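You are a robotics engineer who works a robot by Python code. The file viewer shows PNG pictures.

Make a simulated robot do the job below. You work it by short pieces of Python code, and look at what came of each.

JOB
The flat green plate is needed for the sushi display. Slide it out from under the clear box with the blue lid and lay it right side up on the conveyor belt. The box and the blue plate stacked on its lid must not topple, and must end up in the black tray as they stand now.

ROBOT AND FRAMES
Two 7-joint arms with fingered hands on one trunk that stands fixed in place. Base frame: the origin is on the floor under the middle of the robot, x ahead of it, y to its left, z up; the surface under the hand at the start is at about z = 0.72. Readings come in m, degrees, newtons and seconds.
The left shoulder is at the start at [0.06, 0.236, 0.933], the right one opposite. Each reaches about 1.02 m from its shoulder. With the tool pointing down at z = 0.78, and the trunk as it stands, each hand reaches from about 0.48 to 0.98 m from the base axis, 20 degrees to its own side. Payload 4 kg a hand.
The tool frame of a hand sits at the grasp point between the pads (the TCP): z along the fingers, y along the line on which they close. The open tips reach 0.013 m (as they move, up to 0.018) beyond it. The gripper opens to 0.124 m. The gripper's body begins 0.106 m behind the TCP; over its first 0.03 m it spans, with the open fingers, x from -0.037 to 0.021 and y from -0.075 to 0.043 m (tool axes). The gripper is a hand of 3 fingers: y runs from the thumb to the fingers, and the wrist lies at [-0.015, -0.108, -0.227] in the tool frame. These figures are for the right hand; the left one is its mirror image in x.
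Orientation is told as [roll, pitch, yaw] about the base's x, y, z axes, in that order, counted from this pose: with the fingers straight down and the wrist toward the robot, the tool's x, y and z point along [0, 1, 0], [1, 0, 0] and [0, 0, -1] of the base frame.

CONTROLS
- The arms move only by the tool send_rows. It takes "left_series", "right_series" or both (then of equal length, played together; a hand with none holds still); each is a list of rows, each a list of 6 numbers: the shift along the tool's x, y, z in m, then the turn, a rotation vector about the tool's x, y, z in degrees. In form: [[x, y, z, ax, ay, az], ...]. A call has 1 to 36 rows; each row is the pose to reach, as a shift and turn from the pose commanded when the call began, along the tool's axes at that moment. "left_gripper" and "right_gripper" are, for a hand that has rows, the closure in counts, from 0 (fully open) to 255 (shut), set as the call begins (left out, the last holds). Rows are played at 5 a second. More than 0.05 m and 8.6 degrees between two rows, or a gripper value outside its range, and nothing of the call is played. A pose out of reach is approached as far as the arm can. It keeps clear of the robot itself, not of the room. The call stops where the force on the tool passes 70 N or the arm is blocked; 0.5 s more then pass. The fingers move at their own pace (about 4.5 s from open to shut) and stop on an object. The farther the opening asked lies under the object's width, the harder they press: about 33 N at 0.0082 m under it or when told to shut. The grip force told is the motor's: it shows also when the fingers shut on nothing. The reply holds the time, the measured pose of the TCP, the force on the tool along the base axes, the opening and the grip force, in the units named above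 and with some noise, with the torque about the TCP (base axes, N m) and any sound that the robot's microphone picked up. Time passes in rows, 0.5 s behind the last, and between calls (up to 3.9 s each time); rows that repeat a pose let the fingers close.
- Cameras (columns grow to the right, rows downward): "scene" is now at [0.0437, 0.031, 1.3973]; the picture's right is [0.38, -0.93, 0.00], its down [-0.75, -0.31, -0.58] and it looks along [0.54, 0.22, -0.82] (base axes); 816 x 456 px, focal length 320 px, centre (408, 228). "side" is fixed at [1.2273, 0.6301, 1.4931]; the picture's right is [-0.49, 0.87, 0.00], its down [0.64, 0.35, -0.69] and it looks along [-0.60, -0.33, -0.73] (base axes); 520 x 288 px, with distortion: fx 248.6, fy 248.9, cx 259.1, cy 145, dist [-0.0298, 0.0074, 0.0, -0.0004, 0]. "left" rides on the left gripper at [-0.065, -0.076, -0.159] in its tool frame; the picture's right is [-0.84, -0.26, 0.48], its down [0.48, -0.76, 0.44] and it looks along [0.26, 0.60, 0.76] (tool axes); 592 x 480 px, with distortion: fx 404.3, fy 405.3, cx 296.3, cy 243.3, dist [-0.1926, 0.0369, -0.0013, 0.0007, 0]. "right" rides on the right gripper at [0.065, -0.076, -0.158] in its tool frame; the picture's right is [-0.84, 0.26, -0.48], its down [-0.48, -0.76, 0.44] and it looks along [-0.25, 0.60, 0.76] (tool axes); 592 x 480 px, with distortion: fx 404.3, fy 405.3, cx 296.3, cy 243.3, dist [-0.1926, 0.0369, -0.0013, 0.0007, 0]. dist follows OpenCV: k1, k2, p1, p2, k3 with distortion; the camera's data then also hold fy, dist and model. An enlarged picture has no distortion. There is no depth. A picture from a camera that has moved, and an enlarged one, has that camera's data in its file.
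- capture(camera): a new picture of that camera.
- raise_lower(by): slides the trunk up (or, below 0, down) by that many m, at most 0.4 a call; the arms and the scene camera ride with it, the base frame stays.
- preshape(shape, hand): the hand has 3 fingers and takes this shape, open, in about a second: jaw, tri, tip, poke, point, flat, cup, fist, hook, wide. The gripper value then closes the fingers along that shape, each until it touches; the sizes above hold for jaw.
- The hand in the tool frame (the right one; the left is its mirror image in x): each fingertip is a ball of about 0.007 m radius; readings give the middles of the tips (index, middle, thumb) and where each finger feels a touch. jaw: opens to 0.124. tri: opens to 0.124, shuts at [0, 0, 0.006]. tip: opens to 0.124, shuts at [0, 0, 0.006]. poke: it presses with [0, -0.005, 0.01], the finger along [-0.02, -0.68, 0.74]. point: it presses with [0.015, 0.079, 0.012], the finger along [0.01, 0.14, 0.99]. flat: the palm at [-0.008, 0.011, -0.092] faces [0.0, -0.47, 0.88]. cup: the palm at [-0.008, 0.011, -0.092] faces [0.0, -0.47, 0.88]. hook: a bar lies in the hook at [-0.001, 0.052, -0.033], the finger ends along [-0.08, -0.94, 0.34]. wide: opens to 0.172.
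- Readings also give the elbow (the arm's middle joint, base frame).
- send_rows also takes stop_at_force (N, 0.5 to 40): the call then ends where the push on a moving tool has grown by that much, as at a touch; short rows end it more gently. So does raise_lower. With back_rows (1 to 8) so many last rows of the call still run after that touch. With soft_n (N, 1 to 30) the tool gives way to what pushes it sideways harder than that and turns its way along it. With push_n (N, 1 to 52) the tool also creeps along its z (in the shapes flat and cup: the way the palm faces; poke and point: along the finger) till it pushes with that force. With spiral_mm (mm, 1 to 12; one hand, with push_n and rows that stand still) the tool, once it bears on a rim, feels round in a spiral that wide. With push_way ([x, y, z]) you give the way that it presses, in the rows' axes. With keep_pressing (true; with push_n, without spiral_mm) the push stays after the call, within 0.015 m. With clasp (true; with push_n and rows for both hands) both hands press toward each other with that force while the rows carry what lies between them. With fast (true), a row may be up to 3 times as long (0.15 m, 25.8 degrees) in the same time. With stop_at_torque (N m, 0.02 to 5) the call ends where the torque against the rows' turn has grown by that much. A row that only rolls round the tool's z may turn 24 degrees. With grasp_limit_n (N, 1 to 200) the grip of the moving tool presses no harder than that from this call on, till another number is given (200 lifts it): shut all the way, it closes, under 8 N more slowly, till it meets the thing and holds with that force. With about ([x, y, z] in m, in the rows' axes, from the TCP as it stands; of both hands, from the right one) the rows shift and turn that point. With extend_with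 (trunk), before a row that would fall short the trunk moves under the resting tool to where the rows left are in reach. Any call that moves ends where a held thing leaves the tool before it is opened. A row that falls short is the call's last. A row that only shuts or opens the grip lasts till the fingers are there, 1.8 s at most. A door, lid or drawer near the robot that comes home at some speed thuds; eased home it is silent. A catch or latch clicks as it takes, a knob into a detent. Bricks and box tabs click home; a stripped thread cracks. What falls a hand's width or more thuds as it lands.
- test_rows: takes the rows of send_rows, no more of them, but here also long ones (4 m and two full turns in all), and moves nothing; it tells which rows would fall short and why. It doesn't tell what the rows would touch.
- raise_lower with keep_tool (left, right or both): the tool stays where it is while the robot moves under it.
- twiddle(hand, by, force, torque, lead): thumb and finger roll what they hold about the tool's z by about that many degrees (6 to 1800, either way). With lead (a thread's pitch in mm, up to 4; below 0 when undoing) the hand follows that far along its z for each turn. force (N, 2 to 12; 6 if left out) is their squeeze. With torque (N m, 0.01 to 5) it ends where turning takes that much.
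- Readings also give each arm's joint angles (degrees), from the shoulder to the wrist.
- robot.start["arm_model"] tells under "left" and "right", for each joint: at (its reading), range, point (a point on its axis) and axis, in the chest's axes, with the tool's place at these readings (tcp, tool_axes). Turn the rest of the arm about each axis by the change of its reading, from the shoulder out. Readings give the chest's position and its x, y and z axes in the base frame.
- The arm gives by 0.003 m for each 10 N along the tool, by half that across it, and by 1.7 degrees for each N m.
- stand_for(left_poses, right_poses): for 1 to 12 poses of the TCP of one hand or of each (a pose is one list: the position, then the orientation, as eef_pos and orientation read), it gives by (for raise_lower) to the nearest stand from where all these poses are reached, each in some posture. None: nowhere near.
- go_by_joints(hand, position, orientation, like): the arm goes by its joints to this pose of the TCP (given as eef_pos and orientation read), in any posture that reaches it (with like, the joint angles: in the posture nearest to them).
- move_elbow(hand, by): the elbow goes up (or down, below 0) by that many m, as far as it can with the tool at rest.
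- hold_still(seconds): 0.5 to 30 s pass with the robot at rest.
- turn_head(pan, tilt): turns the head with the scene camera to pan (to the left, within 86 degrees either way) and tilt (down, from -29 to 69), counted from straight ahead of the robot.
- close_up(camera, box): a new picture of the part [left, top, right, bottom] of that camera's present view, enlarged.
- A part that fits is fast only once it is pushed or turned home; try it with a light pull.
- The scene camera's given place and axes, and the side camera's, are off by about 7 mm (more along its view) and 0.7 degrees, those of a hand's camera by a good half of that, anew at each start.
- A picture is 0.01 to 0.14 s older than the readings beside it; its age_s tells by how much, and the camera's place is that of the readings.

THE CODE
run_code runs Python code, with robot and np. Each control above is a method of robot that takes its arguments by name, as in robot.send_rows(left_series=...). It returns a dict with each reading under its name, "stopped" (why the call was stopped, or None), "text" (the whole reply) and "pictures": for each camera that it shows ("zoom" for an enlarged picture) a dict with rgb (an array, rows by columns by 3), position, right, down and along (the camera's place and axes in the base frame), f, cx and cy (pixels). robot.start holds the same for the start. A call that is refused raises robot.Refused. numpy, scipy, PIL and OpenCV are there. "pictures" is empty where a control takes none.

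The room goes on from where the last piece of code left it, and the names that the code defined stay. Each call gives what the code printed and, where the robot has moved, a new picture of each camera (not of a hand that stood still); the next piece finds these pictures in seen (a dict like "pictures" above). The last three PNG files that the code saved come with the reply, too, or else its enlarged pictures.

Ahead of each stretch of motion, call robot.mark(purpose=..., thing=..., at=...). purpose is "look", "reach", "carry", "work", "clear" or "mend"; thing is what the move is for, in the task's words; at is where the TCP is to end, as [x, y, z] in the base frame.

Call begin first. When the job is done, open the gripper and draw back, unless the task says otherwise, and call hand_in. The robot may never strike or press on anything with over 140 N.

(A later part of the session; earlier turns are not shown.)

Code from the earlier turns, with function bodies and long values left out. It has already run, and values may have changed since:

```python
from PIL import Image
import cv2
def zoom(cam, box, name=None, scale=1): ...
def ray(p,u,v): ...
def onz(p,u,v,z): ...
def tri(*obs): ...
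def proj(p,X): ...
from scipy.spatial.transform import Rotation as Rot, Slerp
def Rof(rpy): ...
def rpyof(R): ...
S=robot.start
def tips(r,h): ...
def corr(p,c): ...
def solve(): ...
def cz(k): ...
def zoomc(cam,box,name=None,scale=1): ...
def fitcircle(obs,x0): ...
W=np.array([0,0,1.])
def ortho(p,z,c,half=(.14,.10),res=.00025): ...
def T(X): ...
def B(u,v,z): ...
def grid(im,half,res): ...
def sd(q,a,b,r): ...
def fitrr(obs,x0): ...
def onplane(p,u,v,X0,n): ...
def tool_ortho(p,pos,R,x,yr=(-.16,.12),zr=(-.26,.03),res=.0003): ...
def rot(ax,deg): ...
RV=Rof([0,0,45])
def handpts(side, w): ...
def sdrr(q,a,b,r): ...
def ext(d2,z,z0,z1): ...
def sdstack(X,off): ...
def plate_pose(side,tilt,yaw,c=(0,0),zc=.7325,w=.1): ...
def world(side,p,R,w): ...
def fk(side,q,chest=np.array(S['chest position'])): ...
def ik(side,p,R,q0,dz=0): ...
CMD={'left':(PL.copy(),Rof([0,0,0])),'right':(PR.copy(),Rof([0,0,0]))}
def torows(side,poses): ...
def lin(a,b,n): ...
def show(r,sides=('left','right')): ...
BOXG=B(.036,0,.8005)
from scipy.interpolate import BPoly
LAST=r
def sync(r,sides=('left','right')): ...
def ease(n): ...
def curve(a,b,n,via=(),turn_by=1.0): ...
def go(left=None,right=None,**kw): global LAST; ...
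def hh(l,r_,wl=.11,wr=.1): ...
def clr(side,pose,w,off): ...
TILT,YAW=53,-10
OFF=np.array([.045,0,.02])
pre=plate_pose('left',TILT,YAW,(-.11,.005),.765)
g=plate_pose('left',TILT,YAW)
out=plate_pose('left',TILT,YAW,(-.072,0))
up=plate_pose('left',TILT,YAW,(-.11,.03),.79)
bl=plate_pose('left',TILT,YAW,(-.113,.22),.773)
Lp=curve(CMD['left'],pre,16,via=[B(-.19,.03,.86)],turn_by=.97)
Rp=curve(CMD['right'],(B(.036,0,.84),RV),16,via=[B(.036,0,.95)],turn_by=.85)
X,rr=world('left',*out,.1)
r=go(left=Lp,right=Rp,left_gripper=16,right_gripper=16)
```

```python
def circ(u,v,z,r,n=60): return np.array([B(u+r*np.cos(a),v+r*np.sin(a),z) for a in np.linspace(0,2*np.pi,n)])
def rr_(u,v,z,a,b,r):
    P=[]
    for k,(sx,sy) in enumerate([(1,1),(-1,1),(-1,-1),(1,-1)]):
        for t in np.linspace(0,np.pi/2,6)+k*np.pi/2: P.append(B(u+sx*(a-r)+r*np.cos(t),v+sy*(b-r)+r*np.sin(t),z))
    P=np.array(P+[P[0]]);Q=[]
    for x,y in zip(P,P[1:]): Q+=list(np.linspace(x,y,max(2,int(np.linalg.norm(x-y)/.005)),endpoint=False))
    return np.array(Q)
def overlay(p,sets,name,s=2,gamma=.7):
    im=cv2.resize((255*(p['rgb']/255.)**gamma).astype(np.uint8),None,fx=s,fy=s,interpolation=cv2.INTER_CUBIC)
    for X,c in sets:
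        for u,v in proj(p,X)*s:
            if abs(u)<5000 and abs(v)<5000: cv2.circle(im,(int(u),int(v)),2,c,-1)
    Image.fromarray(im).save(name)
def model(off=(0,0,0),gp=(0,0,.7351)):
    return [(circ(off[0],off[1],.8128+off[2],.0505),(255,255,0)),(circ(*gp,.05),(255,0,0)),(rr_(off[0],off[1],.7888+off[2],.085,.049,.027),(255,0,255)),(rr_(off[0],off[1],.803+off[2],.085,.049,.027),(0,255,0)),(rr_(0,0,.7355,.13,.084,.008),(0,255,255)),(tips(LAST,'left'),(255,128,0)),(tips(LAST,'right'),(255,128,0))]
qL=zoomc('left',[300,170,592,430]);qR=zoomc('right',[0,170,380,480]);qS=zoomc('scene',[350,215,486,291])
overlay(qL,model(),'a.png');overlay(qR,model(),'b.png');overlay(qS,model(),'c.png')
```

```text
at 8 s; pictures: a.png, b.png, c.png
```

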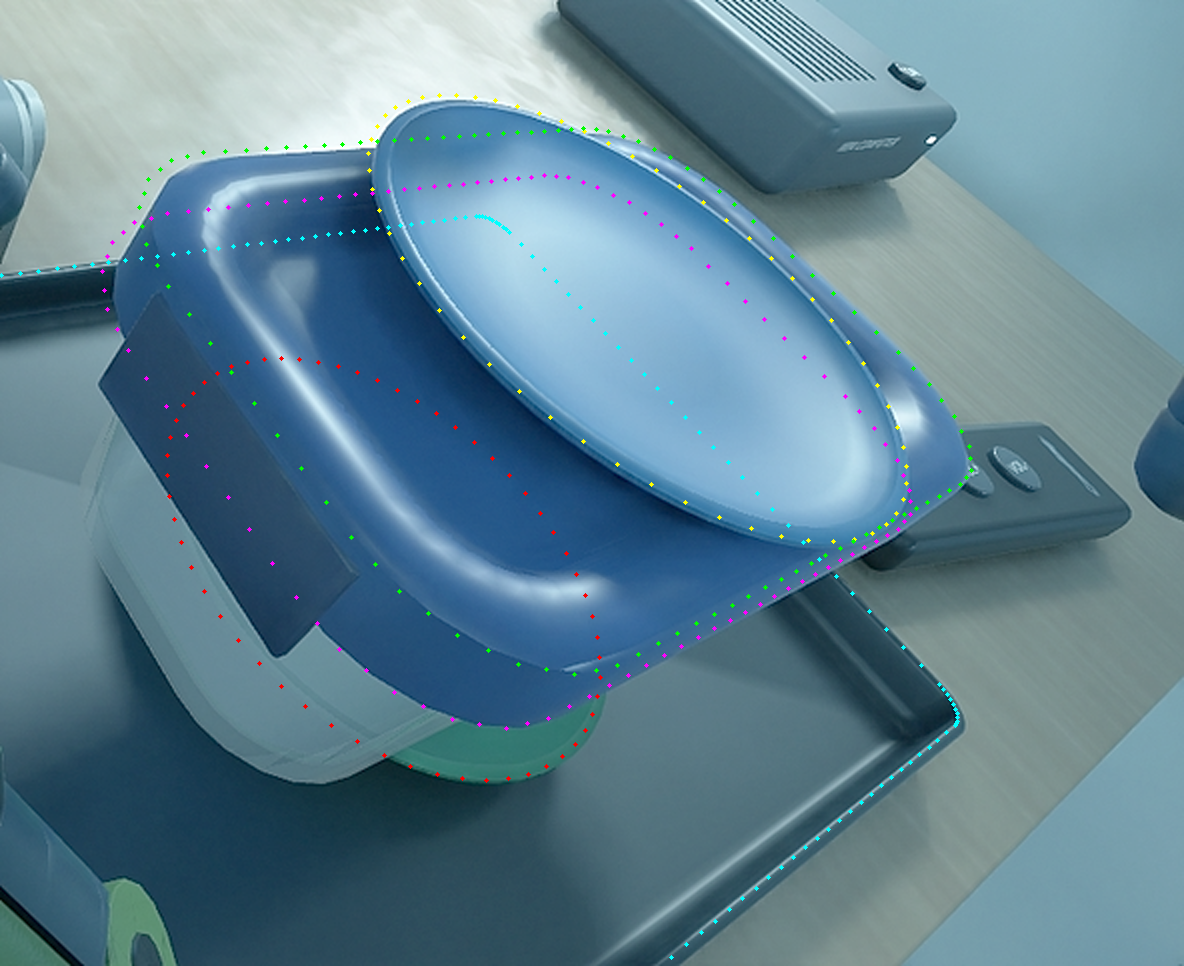

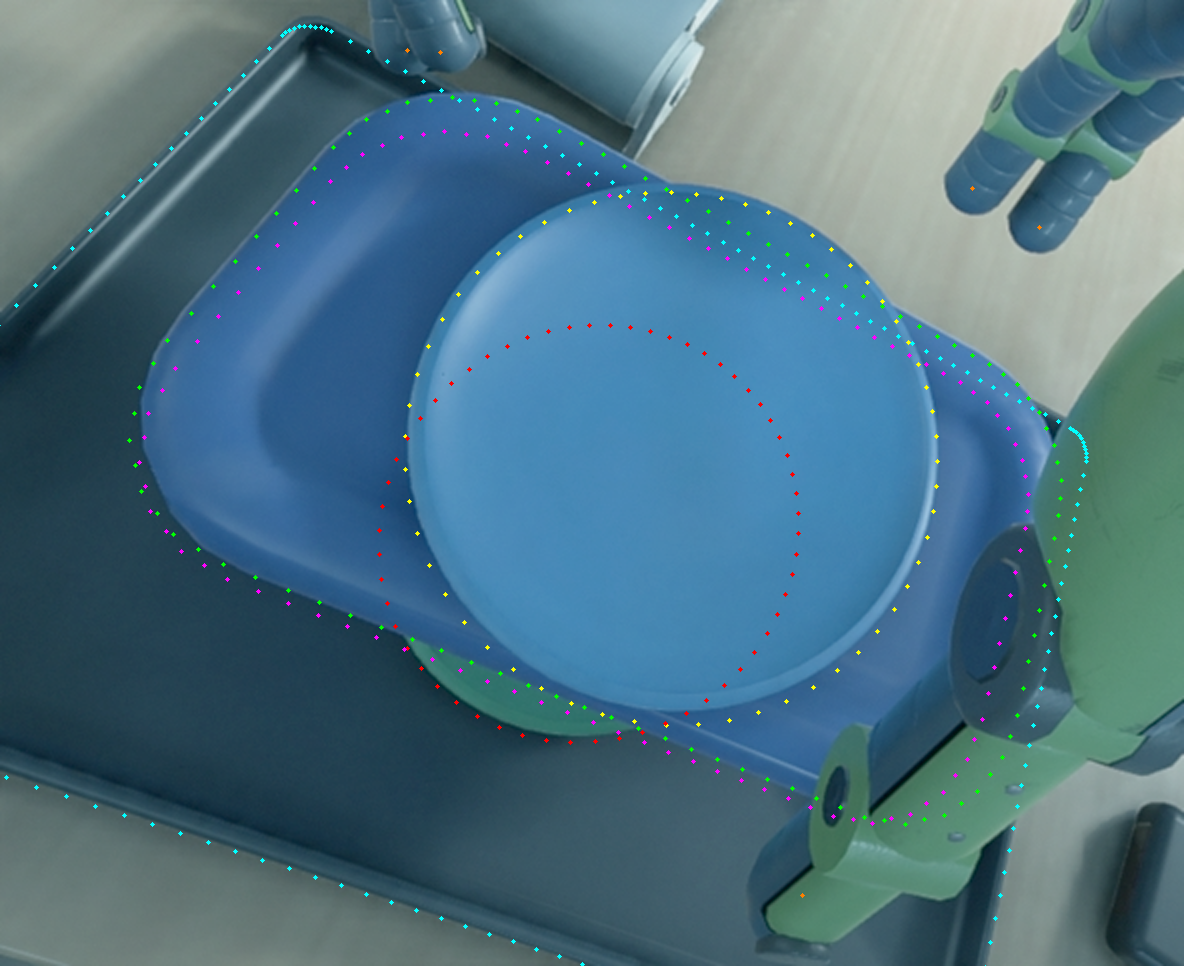

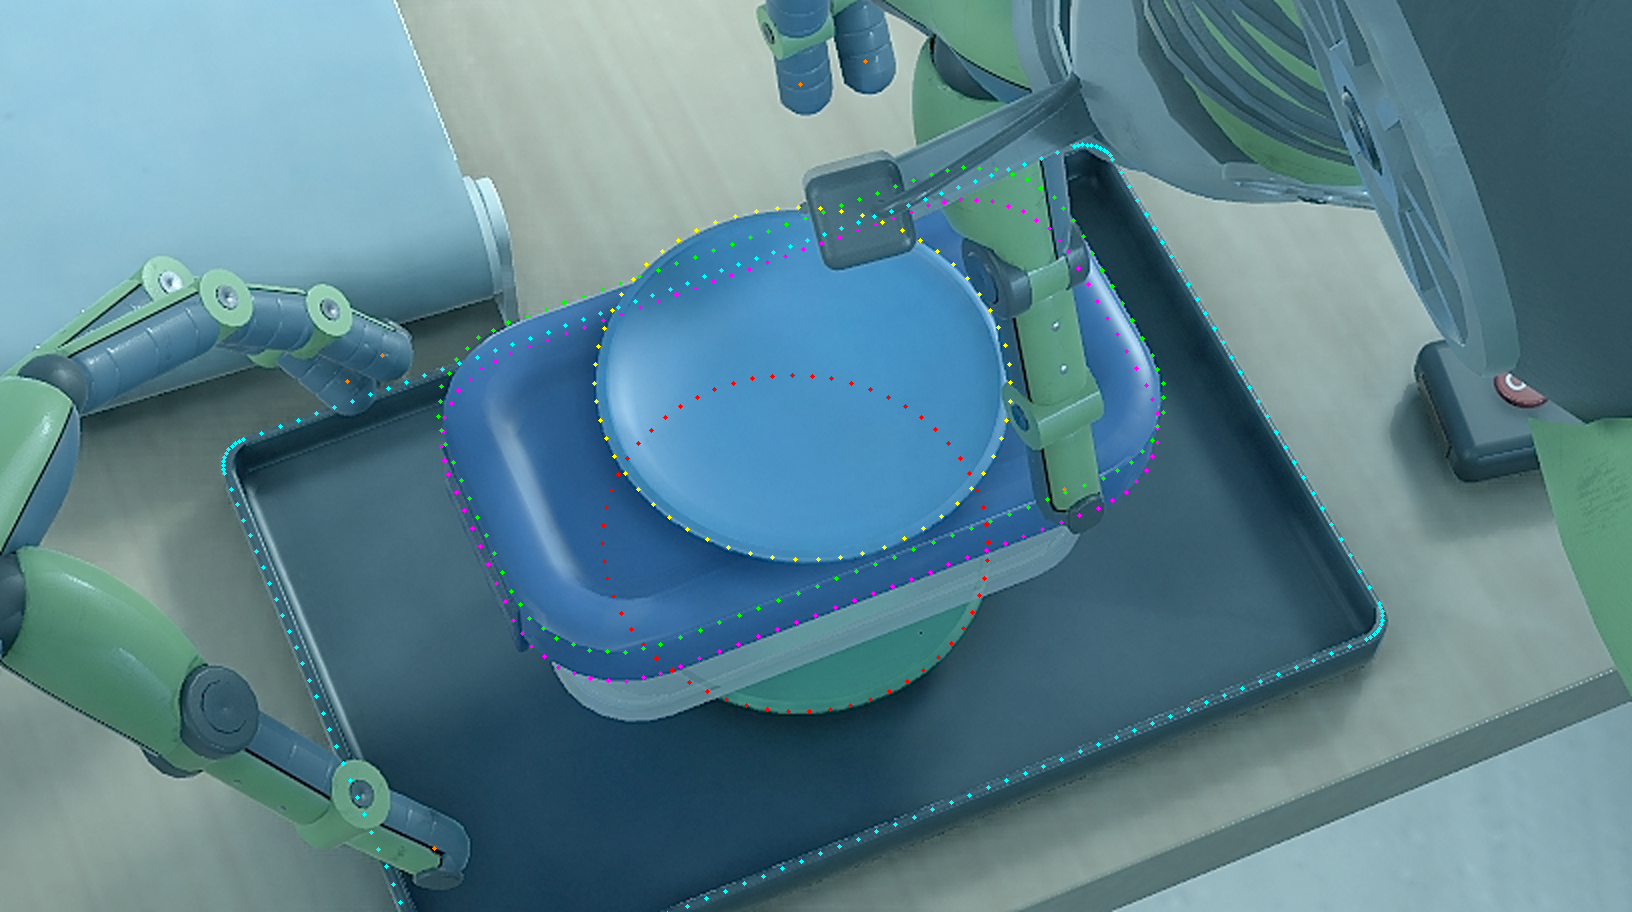

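```python
robot.mark(purpose='reach',thing='clear box with the blue lid',at=[float(x) for x in BOXG])
r=go(right=curve(CMD['right'],(B(.035,0.0003,.7998),RV),5))
if not r['stopped']:
    r=go(right=[CMD['right']]*2,right_gripper=75,grasp_limit_n=20)
print(r['text'])
qL=zoomc('left',[300,130,592,430]);qR=zoomc('right',[0,170,380,480]);qD=zoomc('side',[210,95,297,143])
overlay(qL,model(),'a.png');overlay(qR,model(),'b.png');overlay(qD,model(),'c.png',3)
```

```text
t 9.2 stopped None
right tcp(uvz) [ 0.0356 -0.0011  0.7994] [0.2, 0.2, 45.0] F [0.1, 0.0, -0.3] M [0.01, -0.01, 0.02] w 0.1159 gf 0.1 q [-61.4, 72.2, -36.4, 103.2, -52.3, -23.2, 59.6]
  tips [array([0.0271, 0.0645, 0.7942]), array([0.0449, 0.0646, 0.7943]), array([ 0.0354, -0.0673,  0.796 ])]
   right joints allow a turn about the tool's z of [190.0, -330.0]
t 10.8 stopped None
right tcp(uvz) [ 0.0361 -0.0004  0.8037] [-0.1, 0.6, 45.0] F [0.1, -2.5, 6.9] M [-0.23, 0.28, 0.08] w 0.0896 gf 11.7 q [-60.9, 71.6, -35.8, 103.1, -53.7, -22.3, 60.2]
  tips [array([0.0278, 0.0517, 0.7981]), array([0.0452, 0.0526, 0.7982]), array([ 0.0374, -0.0547,  0.8017])]
   left_mean force [-0.17, 0.08, -0.17]
   right_mean force [-0.26, -0.91, 1.77]
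   right_touch [[0.0082, 0.0488, 0.0055], [-0.0087, 0.0485, 0.006], [0.0006, -0.0495, 0.003]]
   right joints allow a turn about the tool's z of [190.0, -330.0]
t: 10.8
left_eef_pos: [0.4492, 0.2778, 0.7739]
left_orientation: [-52.9, -4.0, 32.2]
left_ft_force: [-1.5, -0.3, -0.6]
left_mean force: [-0.17, 0.08, -0.17]
left_ft_torque: [0.01, 0.03, 0.01]
left_grip_width: 0.1138
left_grip_force: 0.2
left_shape: jaw
left_fingertips: [[-0.0077, 0.0646, 0.0049], [0.0085, 0.0656, 0.0049], [0.0, -0.0665, 0.0035]]
left_joint angles: [52.7, 56.2, 3.9, 140.3, -45.8, -69.8, 23.7]
left_elbow: [0.2762, 0.5595, 1.2143]
right_eef_pos: [0.5482, 0.1717, 0.8037]
right_orientation: [-0.1, 0.6, 45.0]
right_ft_force: [0.1, -2.5, 6.9]
right_mean force: [-0.26, -0.91, 1.77]
right_ft_torque: [-0.23, 0.28, 0.08]
right_grip_width: 0.0896
right_grip_force: 11.7
right_shape: jaw
right_fingertips: [[0.0083, 0.0522, 0.005], [-0.0091, 0.0531, 0.005], [-0.0013, -0.0543, 0.0026]]
right_touch: [[0.0082, 0.0488, 0.0055], [-0.0087, 0.0485, 0.006], [0.0006, -0.0495, 0.003]]
right_joint angles: [-60.9, 71.6, -35.8, 103.1, -53.7, -22.3, 60.2]
right_elbow: [0.2686, 0.0355, 1.3332]
right joints allow a turn about the tool's z of: [190.0, -330.0]
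trunk travel left (down, up): [-0.496, 0.094]
chest position: [0.002, 0.0022, 1.1325]
chest axes: [[1.0, -0.0002, -0.0014], [0.0002, 1.0, -0.0015], [0.0014, 0.0015, 1.0]]
head pan, tilt: [22.2, 54.5]
at 11 s; pictures: scene, right, side, a.png, b.png, c.png
```

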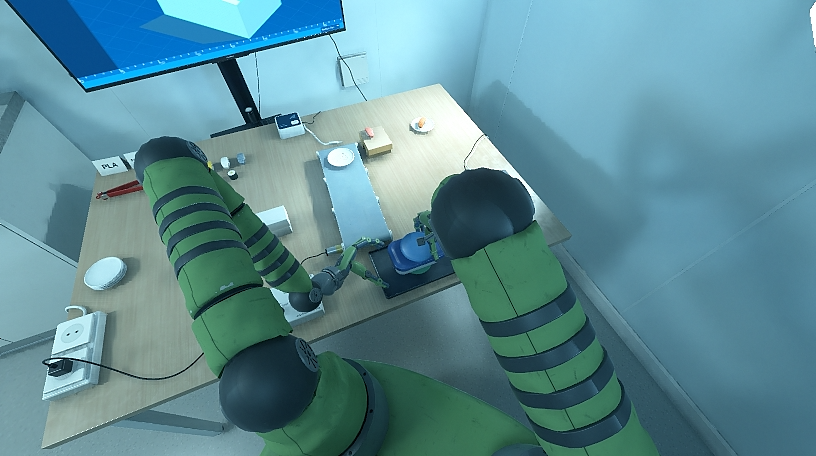

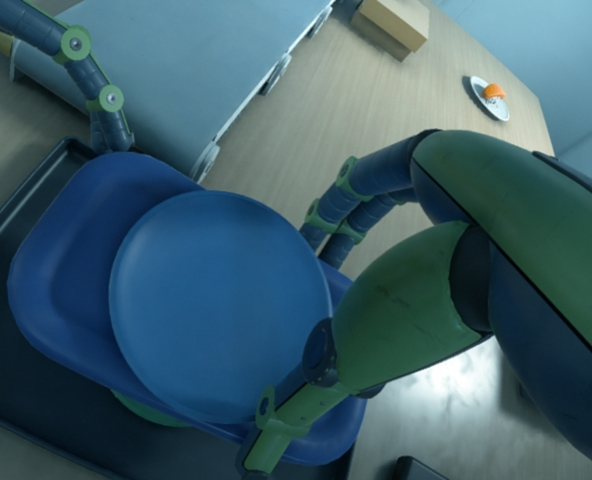

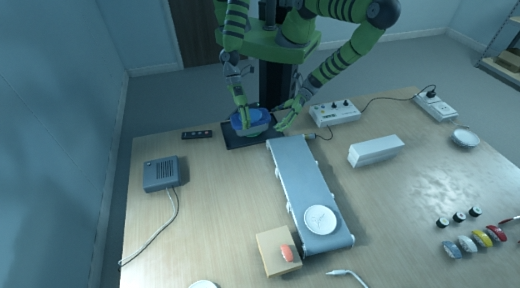

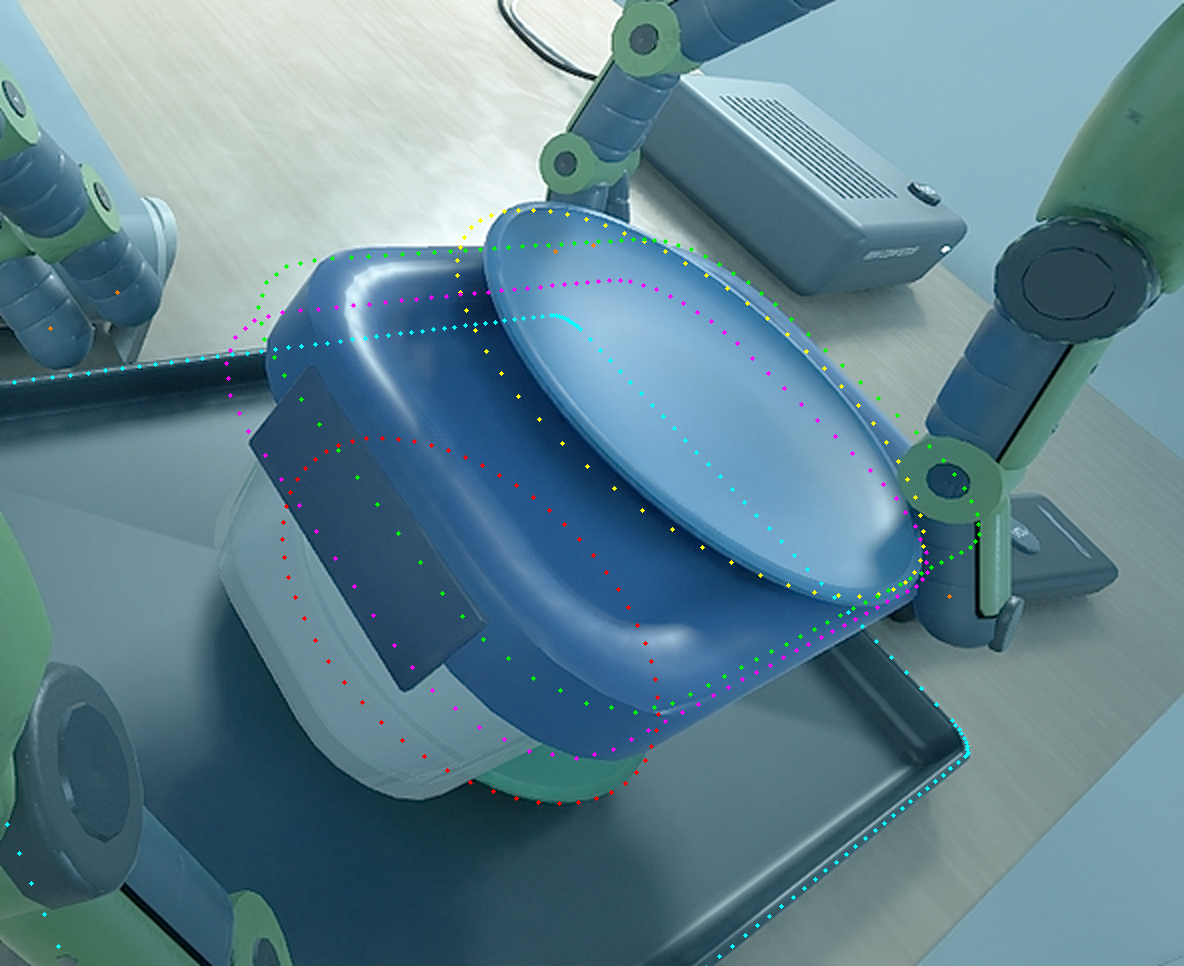

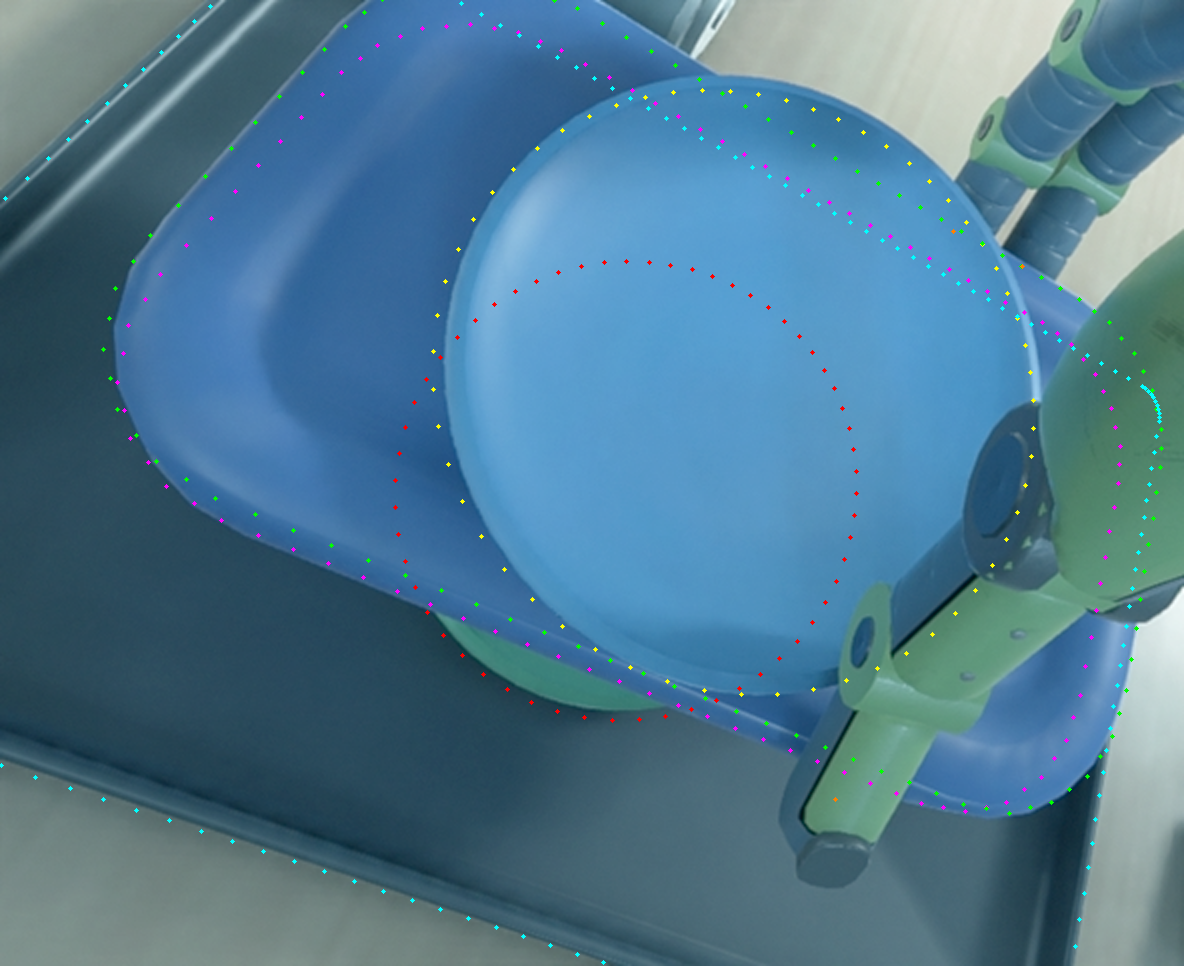

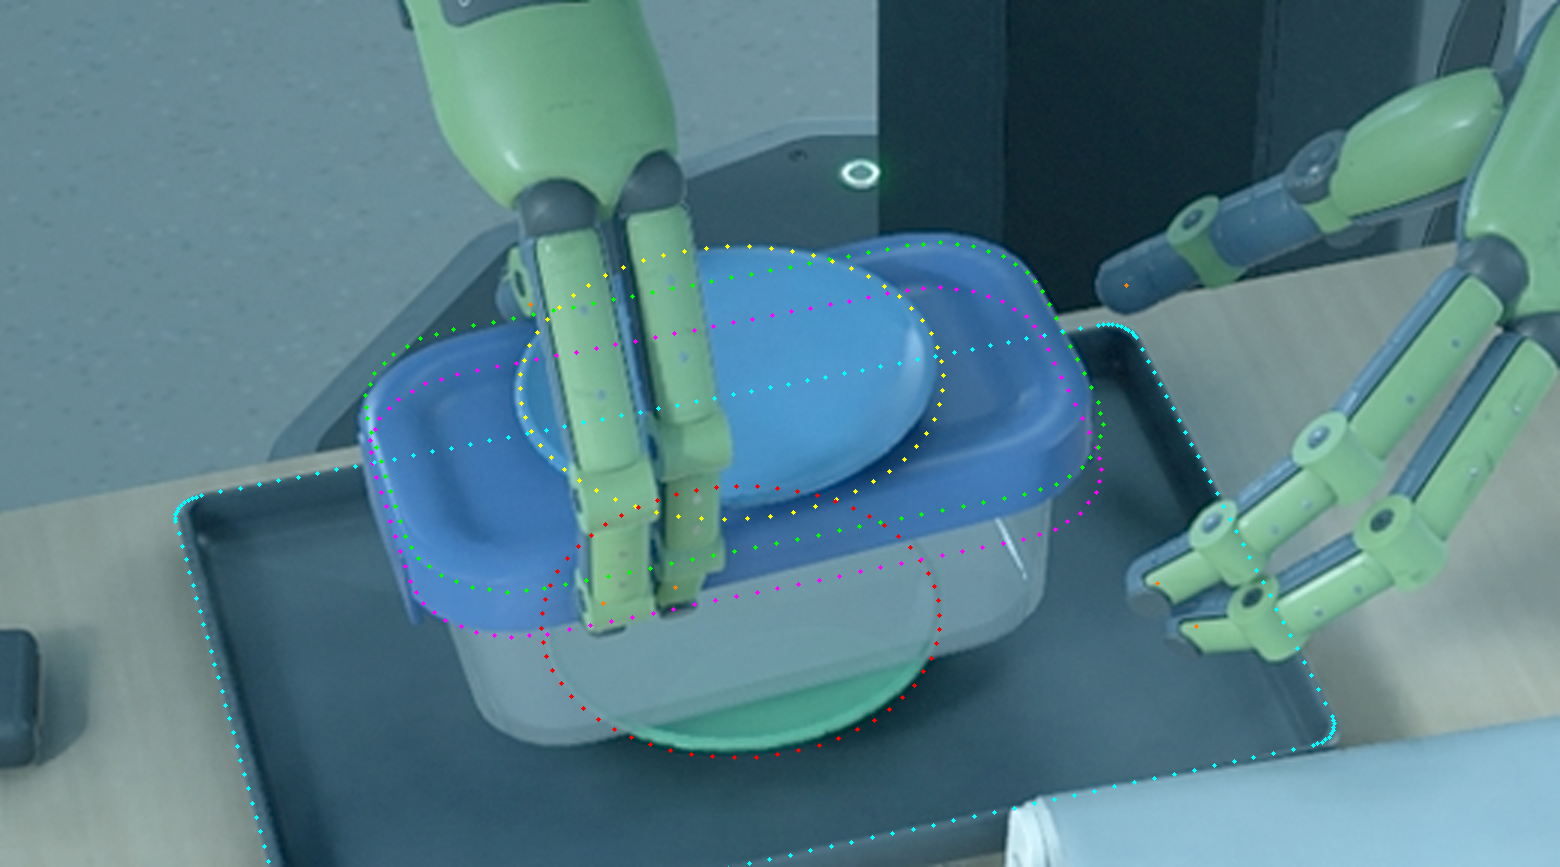

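```python
qL=zoomc('left',[510,270,592,350]);qD=zoomc('side',[225,105,265,135]);qS=zoomc('scene',[400,235,460,275])
overlay(qL,[],'a.png');overlay(qS,[],'b.png');overlay(qD,[],'c.png',3)
r=robot.capture(camera='left');print(r['text'])
```

```text
taken
at 11 s; pictures: a.png, b.png, c.png
```

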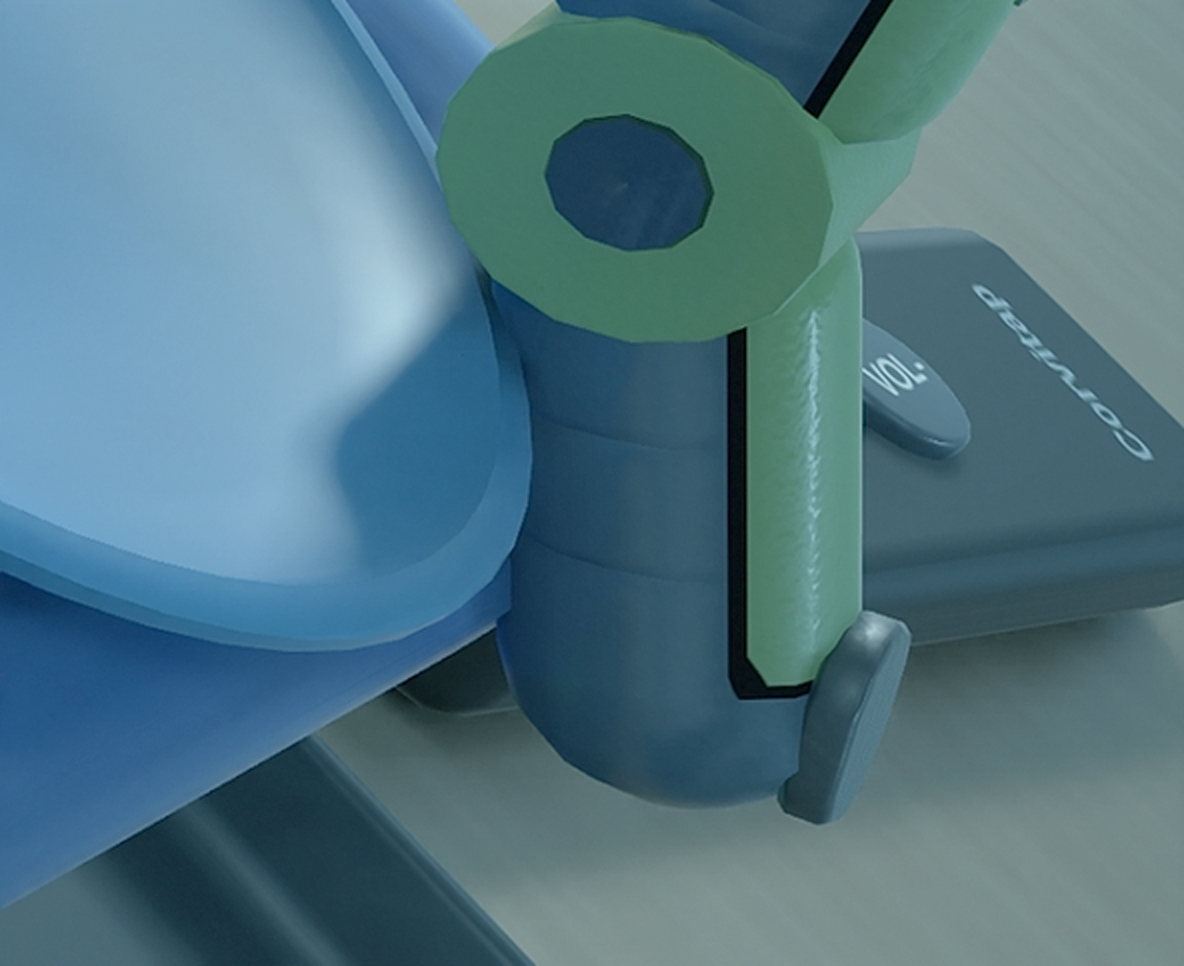

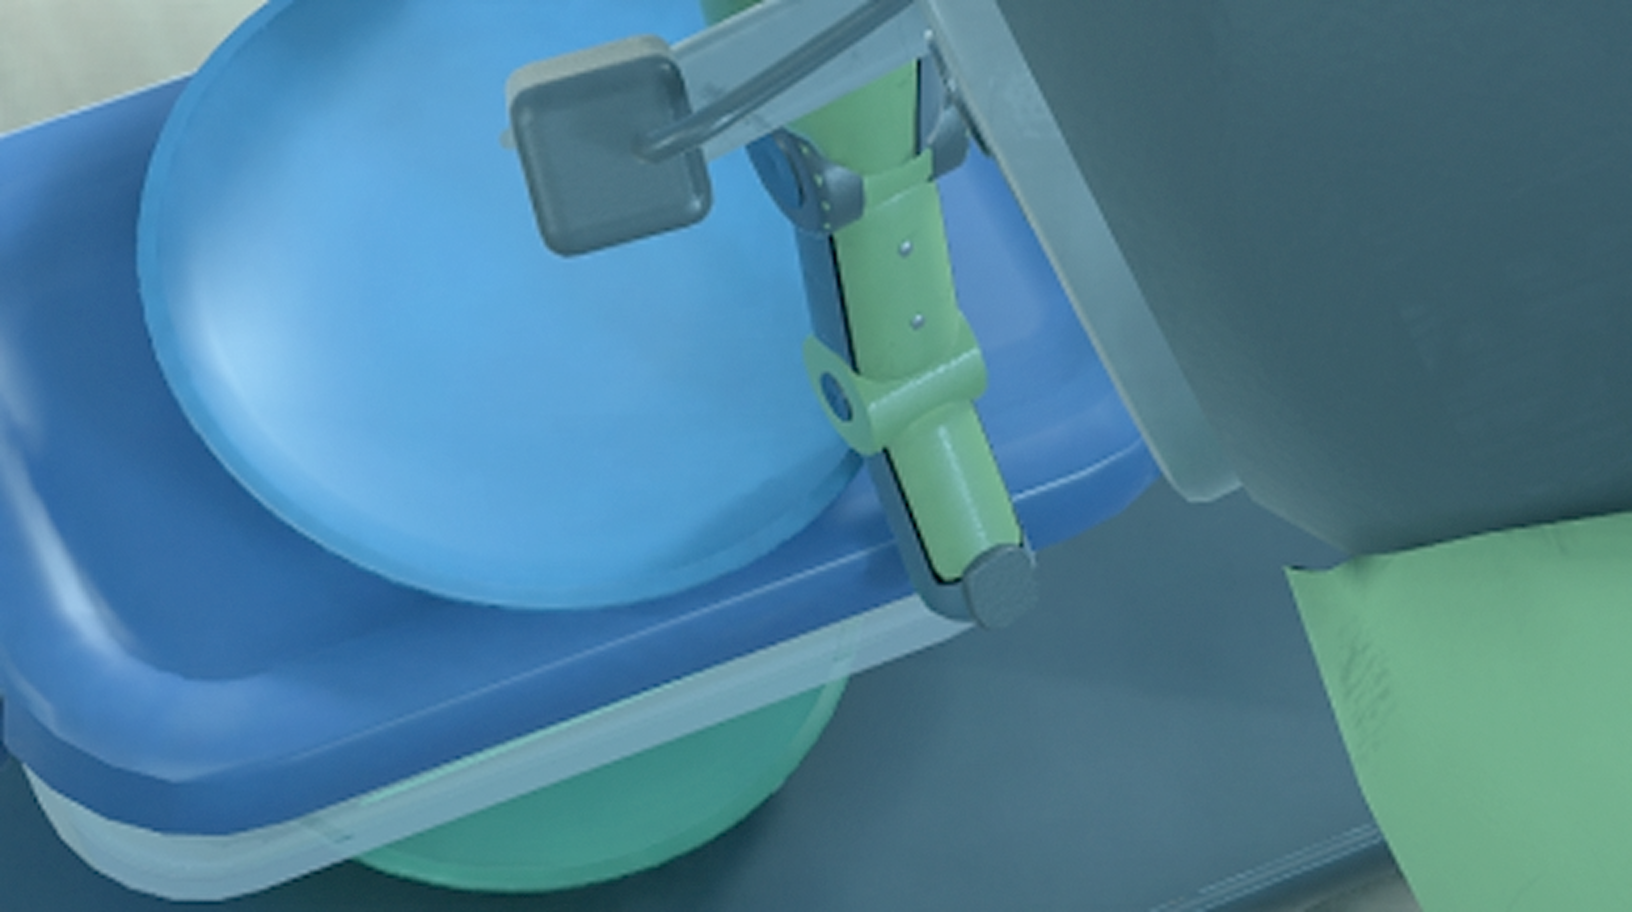

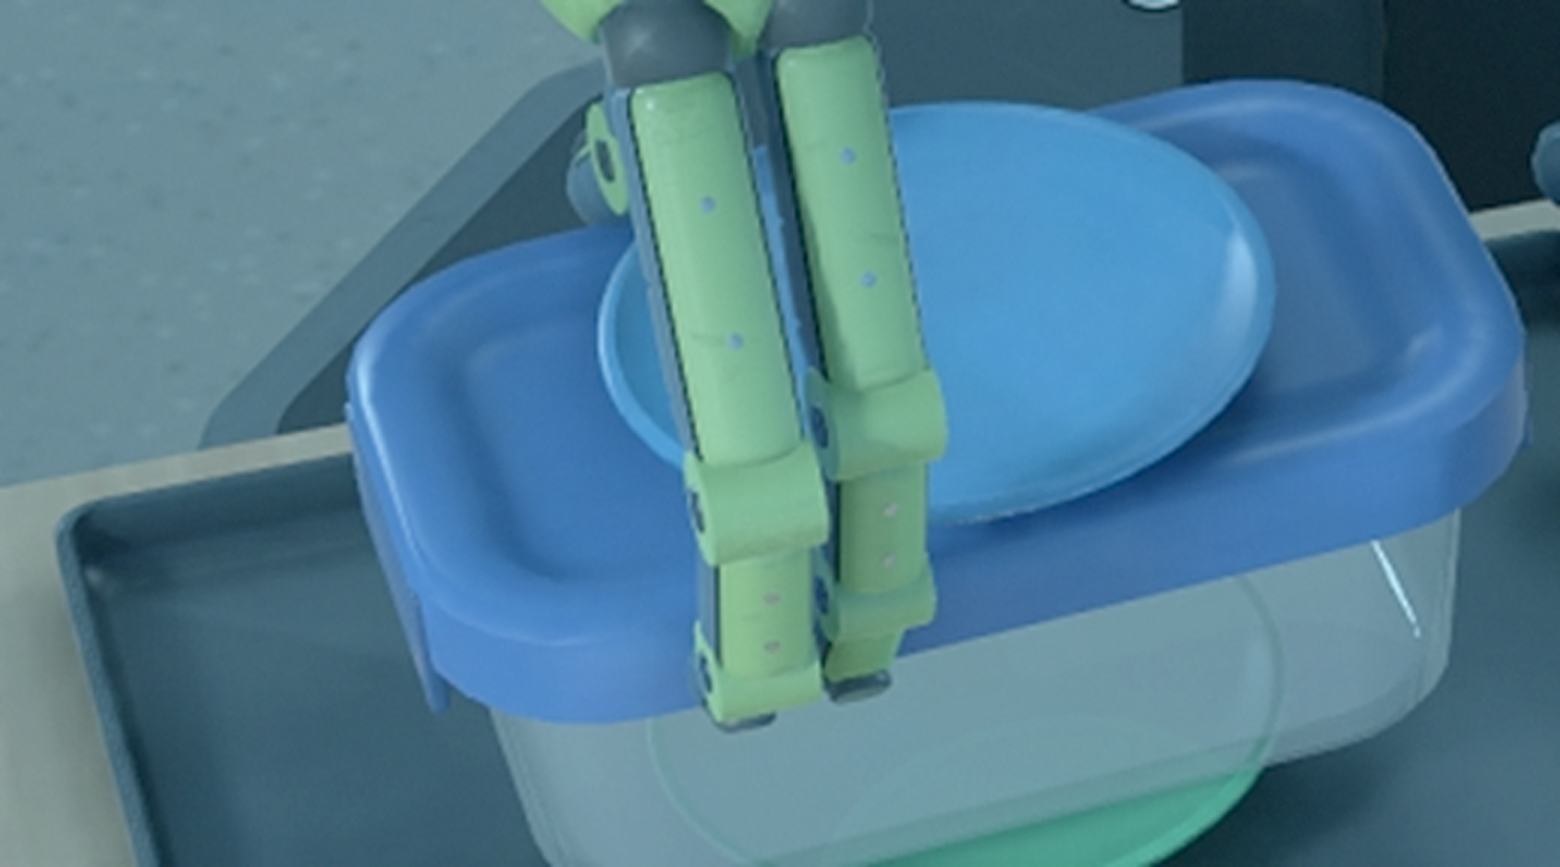

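```python
tgt=(CMD['right'][0]+.011*W,RV)
robot.mark(purpose='work',thing='clear box with the blue lid',at=[float(x) for x in tgt[0]])
r=go(right=curve(CMD['right'],tgt,5))
qL=zoomc('left',[300,130,592,430]);qR=zoomc('right',[0,140,400,480]);qD=zoomc('side',[210,95,297,143])
m=model((0,0,.011))
overlay(qL,m,'a.png');overlay(qR,m,'b.png');overlay(qD,m,'c.png',3)
```

```text
t 12.6 stopped stopped in row 5 (right hand): the held thing left the tool; the commanded pose is now the measured one
right tcp(uvz) [0.034  0.0004 0.8113] [0.0, 0.2, 44.9] F [-0.1, 0.1, -0.7] M [-0.04, 0.02, 0.0] w 0.0865 gf 0.0 q [-61.1, 70.4, -35.7, 103.6, -53.8, -22.0, 60.1]
  tips [array([0.0264, 0.0518, 0.8059]), array([0.0431, 0.0498, 0.8064]), array([ 0.0338, -0.0509,  0.8081])]
   right joints allow a turn about the tool's z of [190.0, -330.0]
   stopped in row 5 (right hand) the held thing left the tool; the commanded pose is now the measured one
at 13 s; pictures: scene, right, side, a.png, b.png, c.png
```

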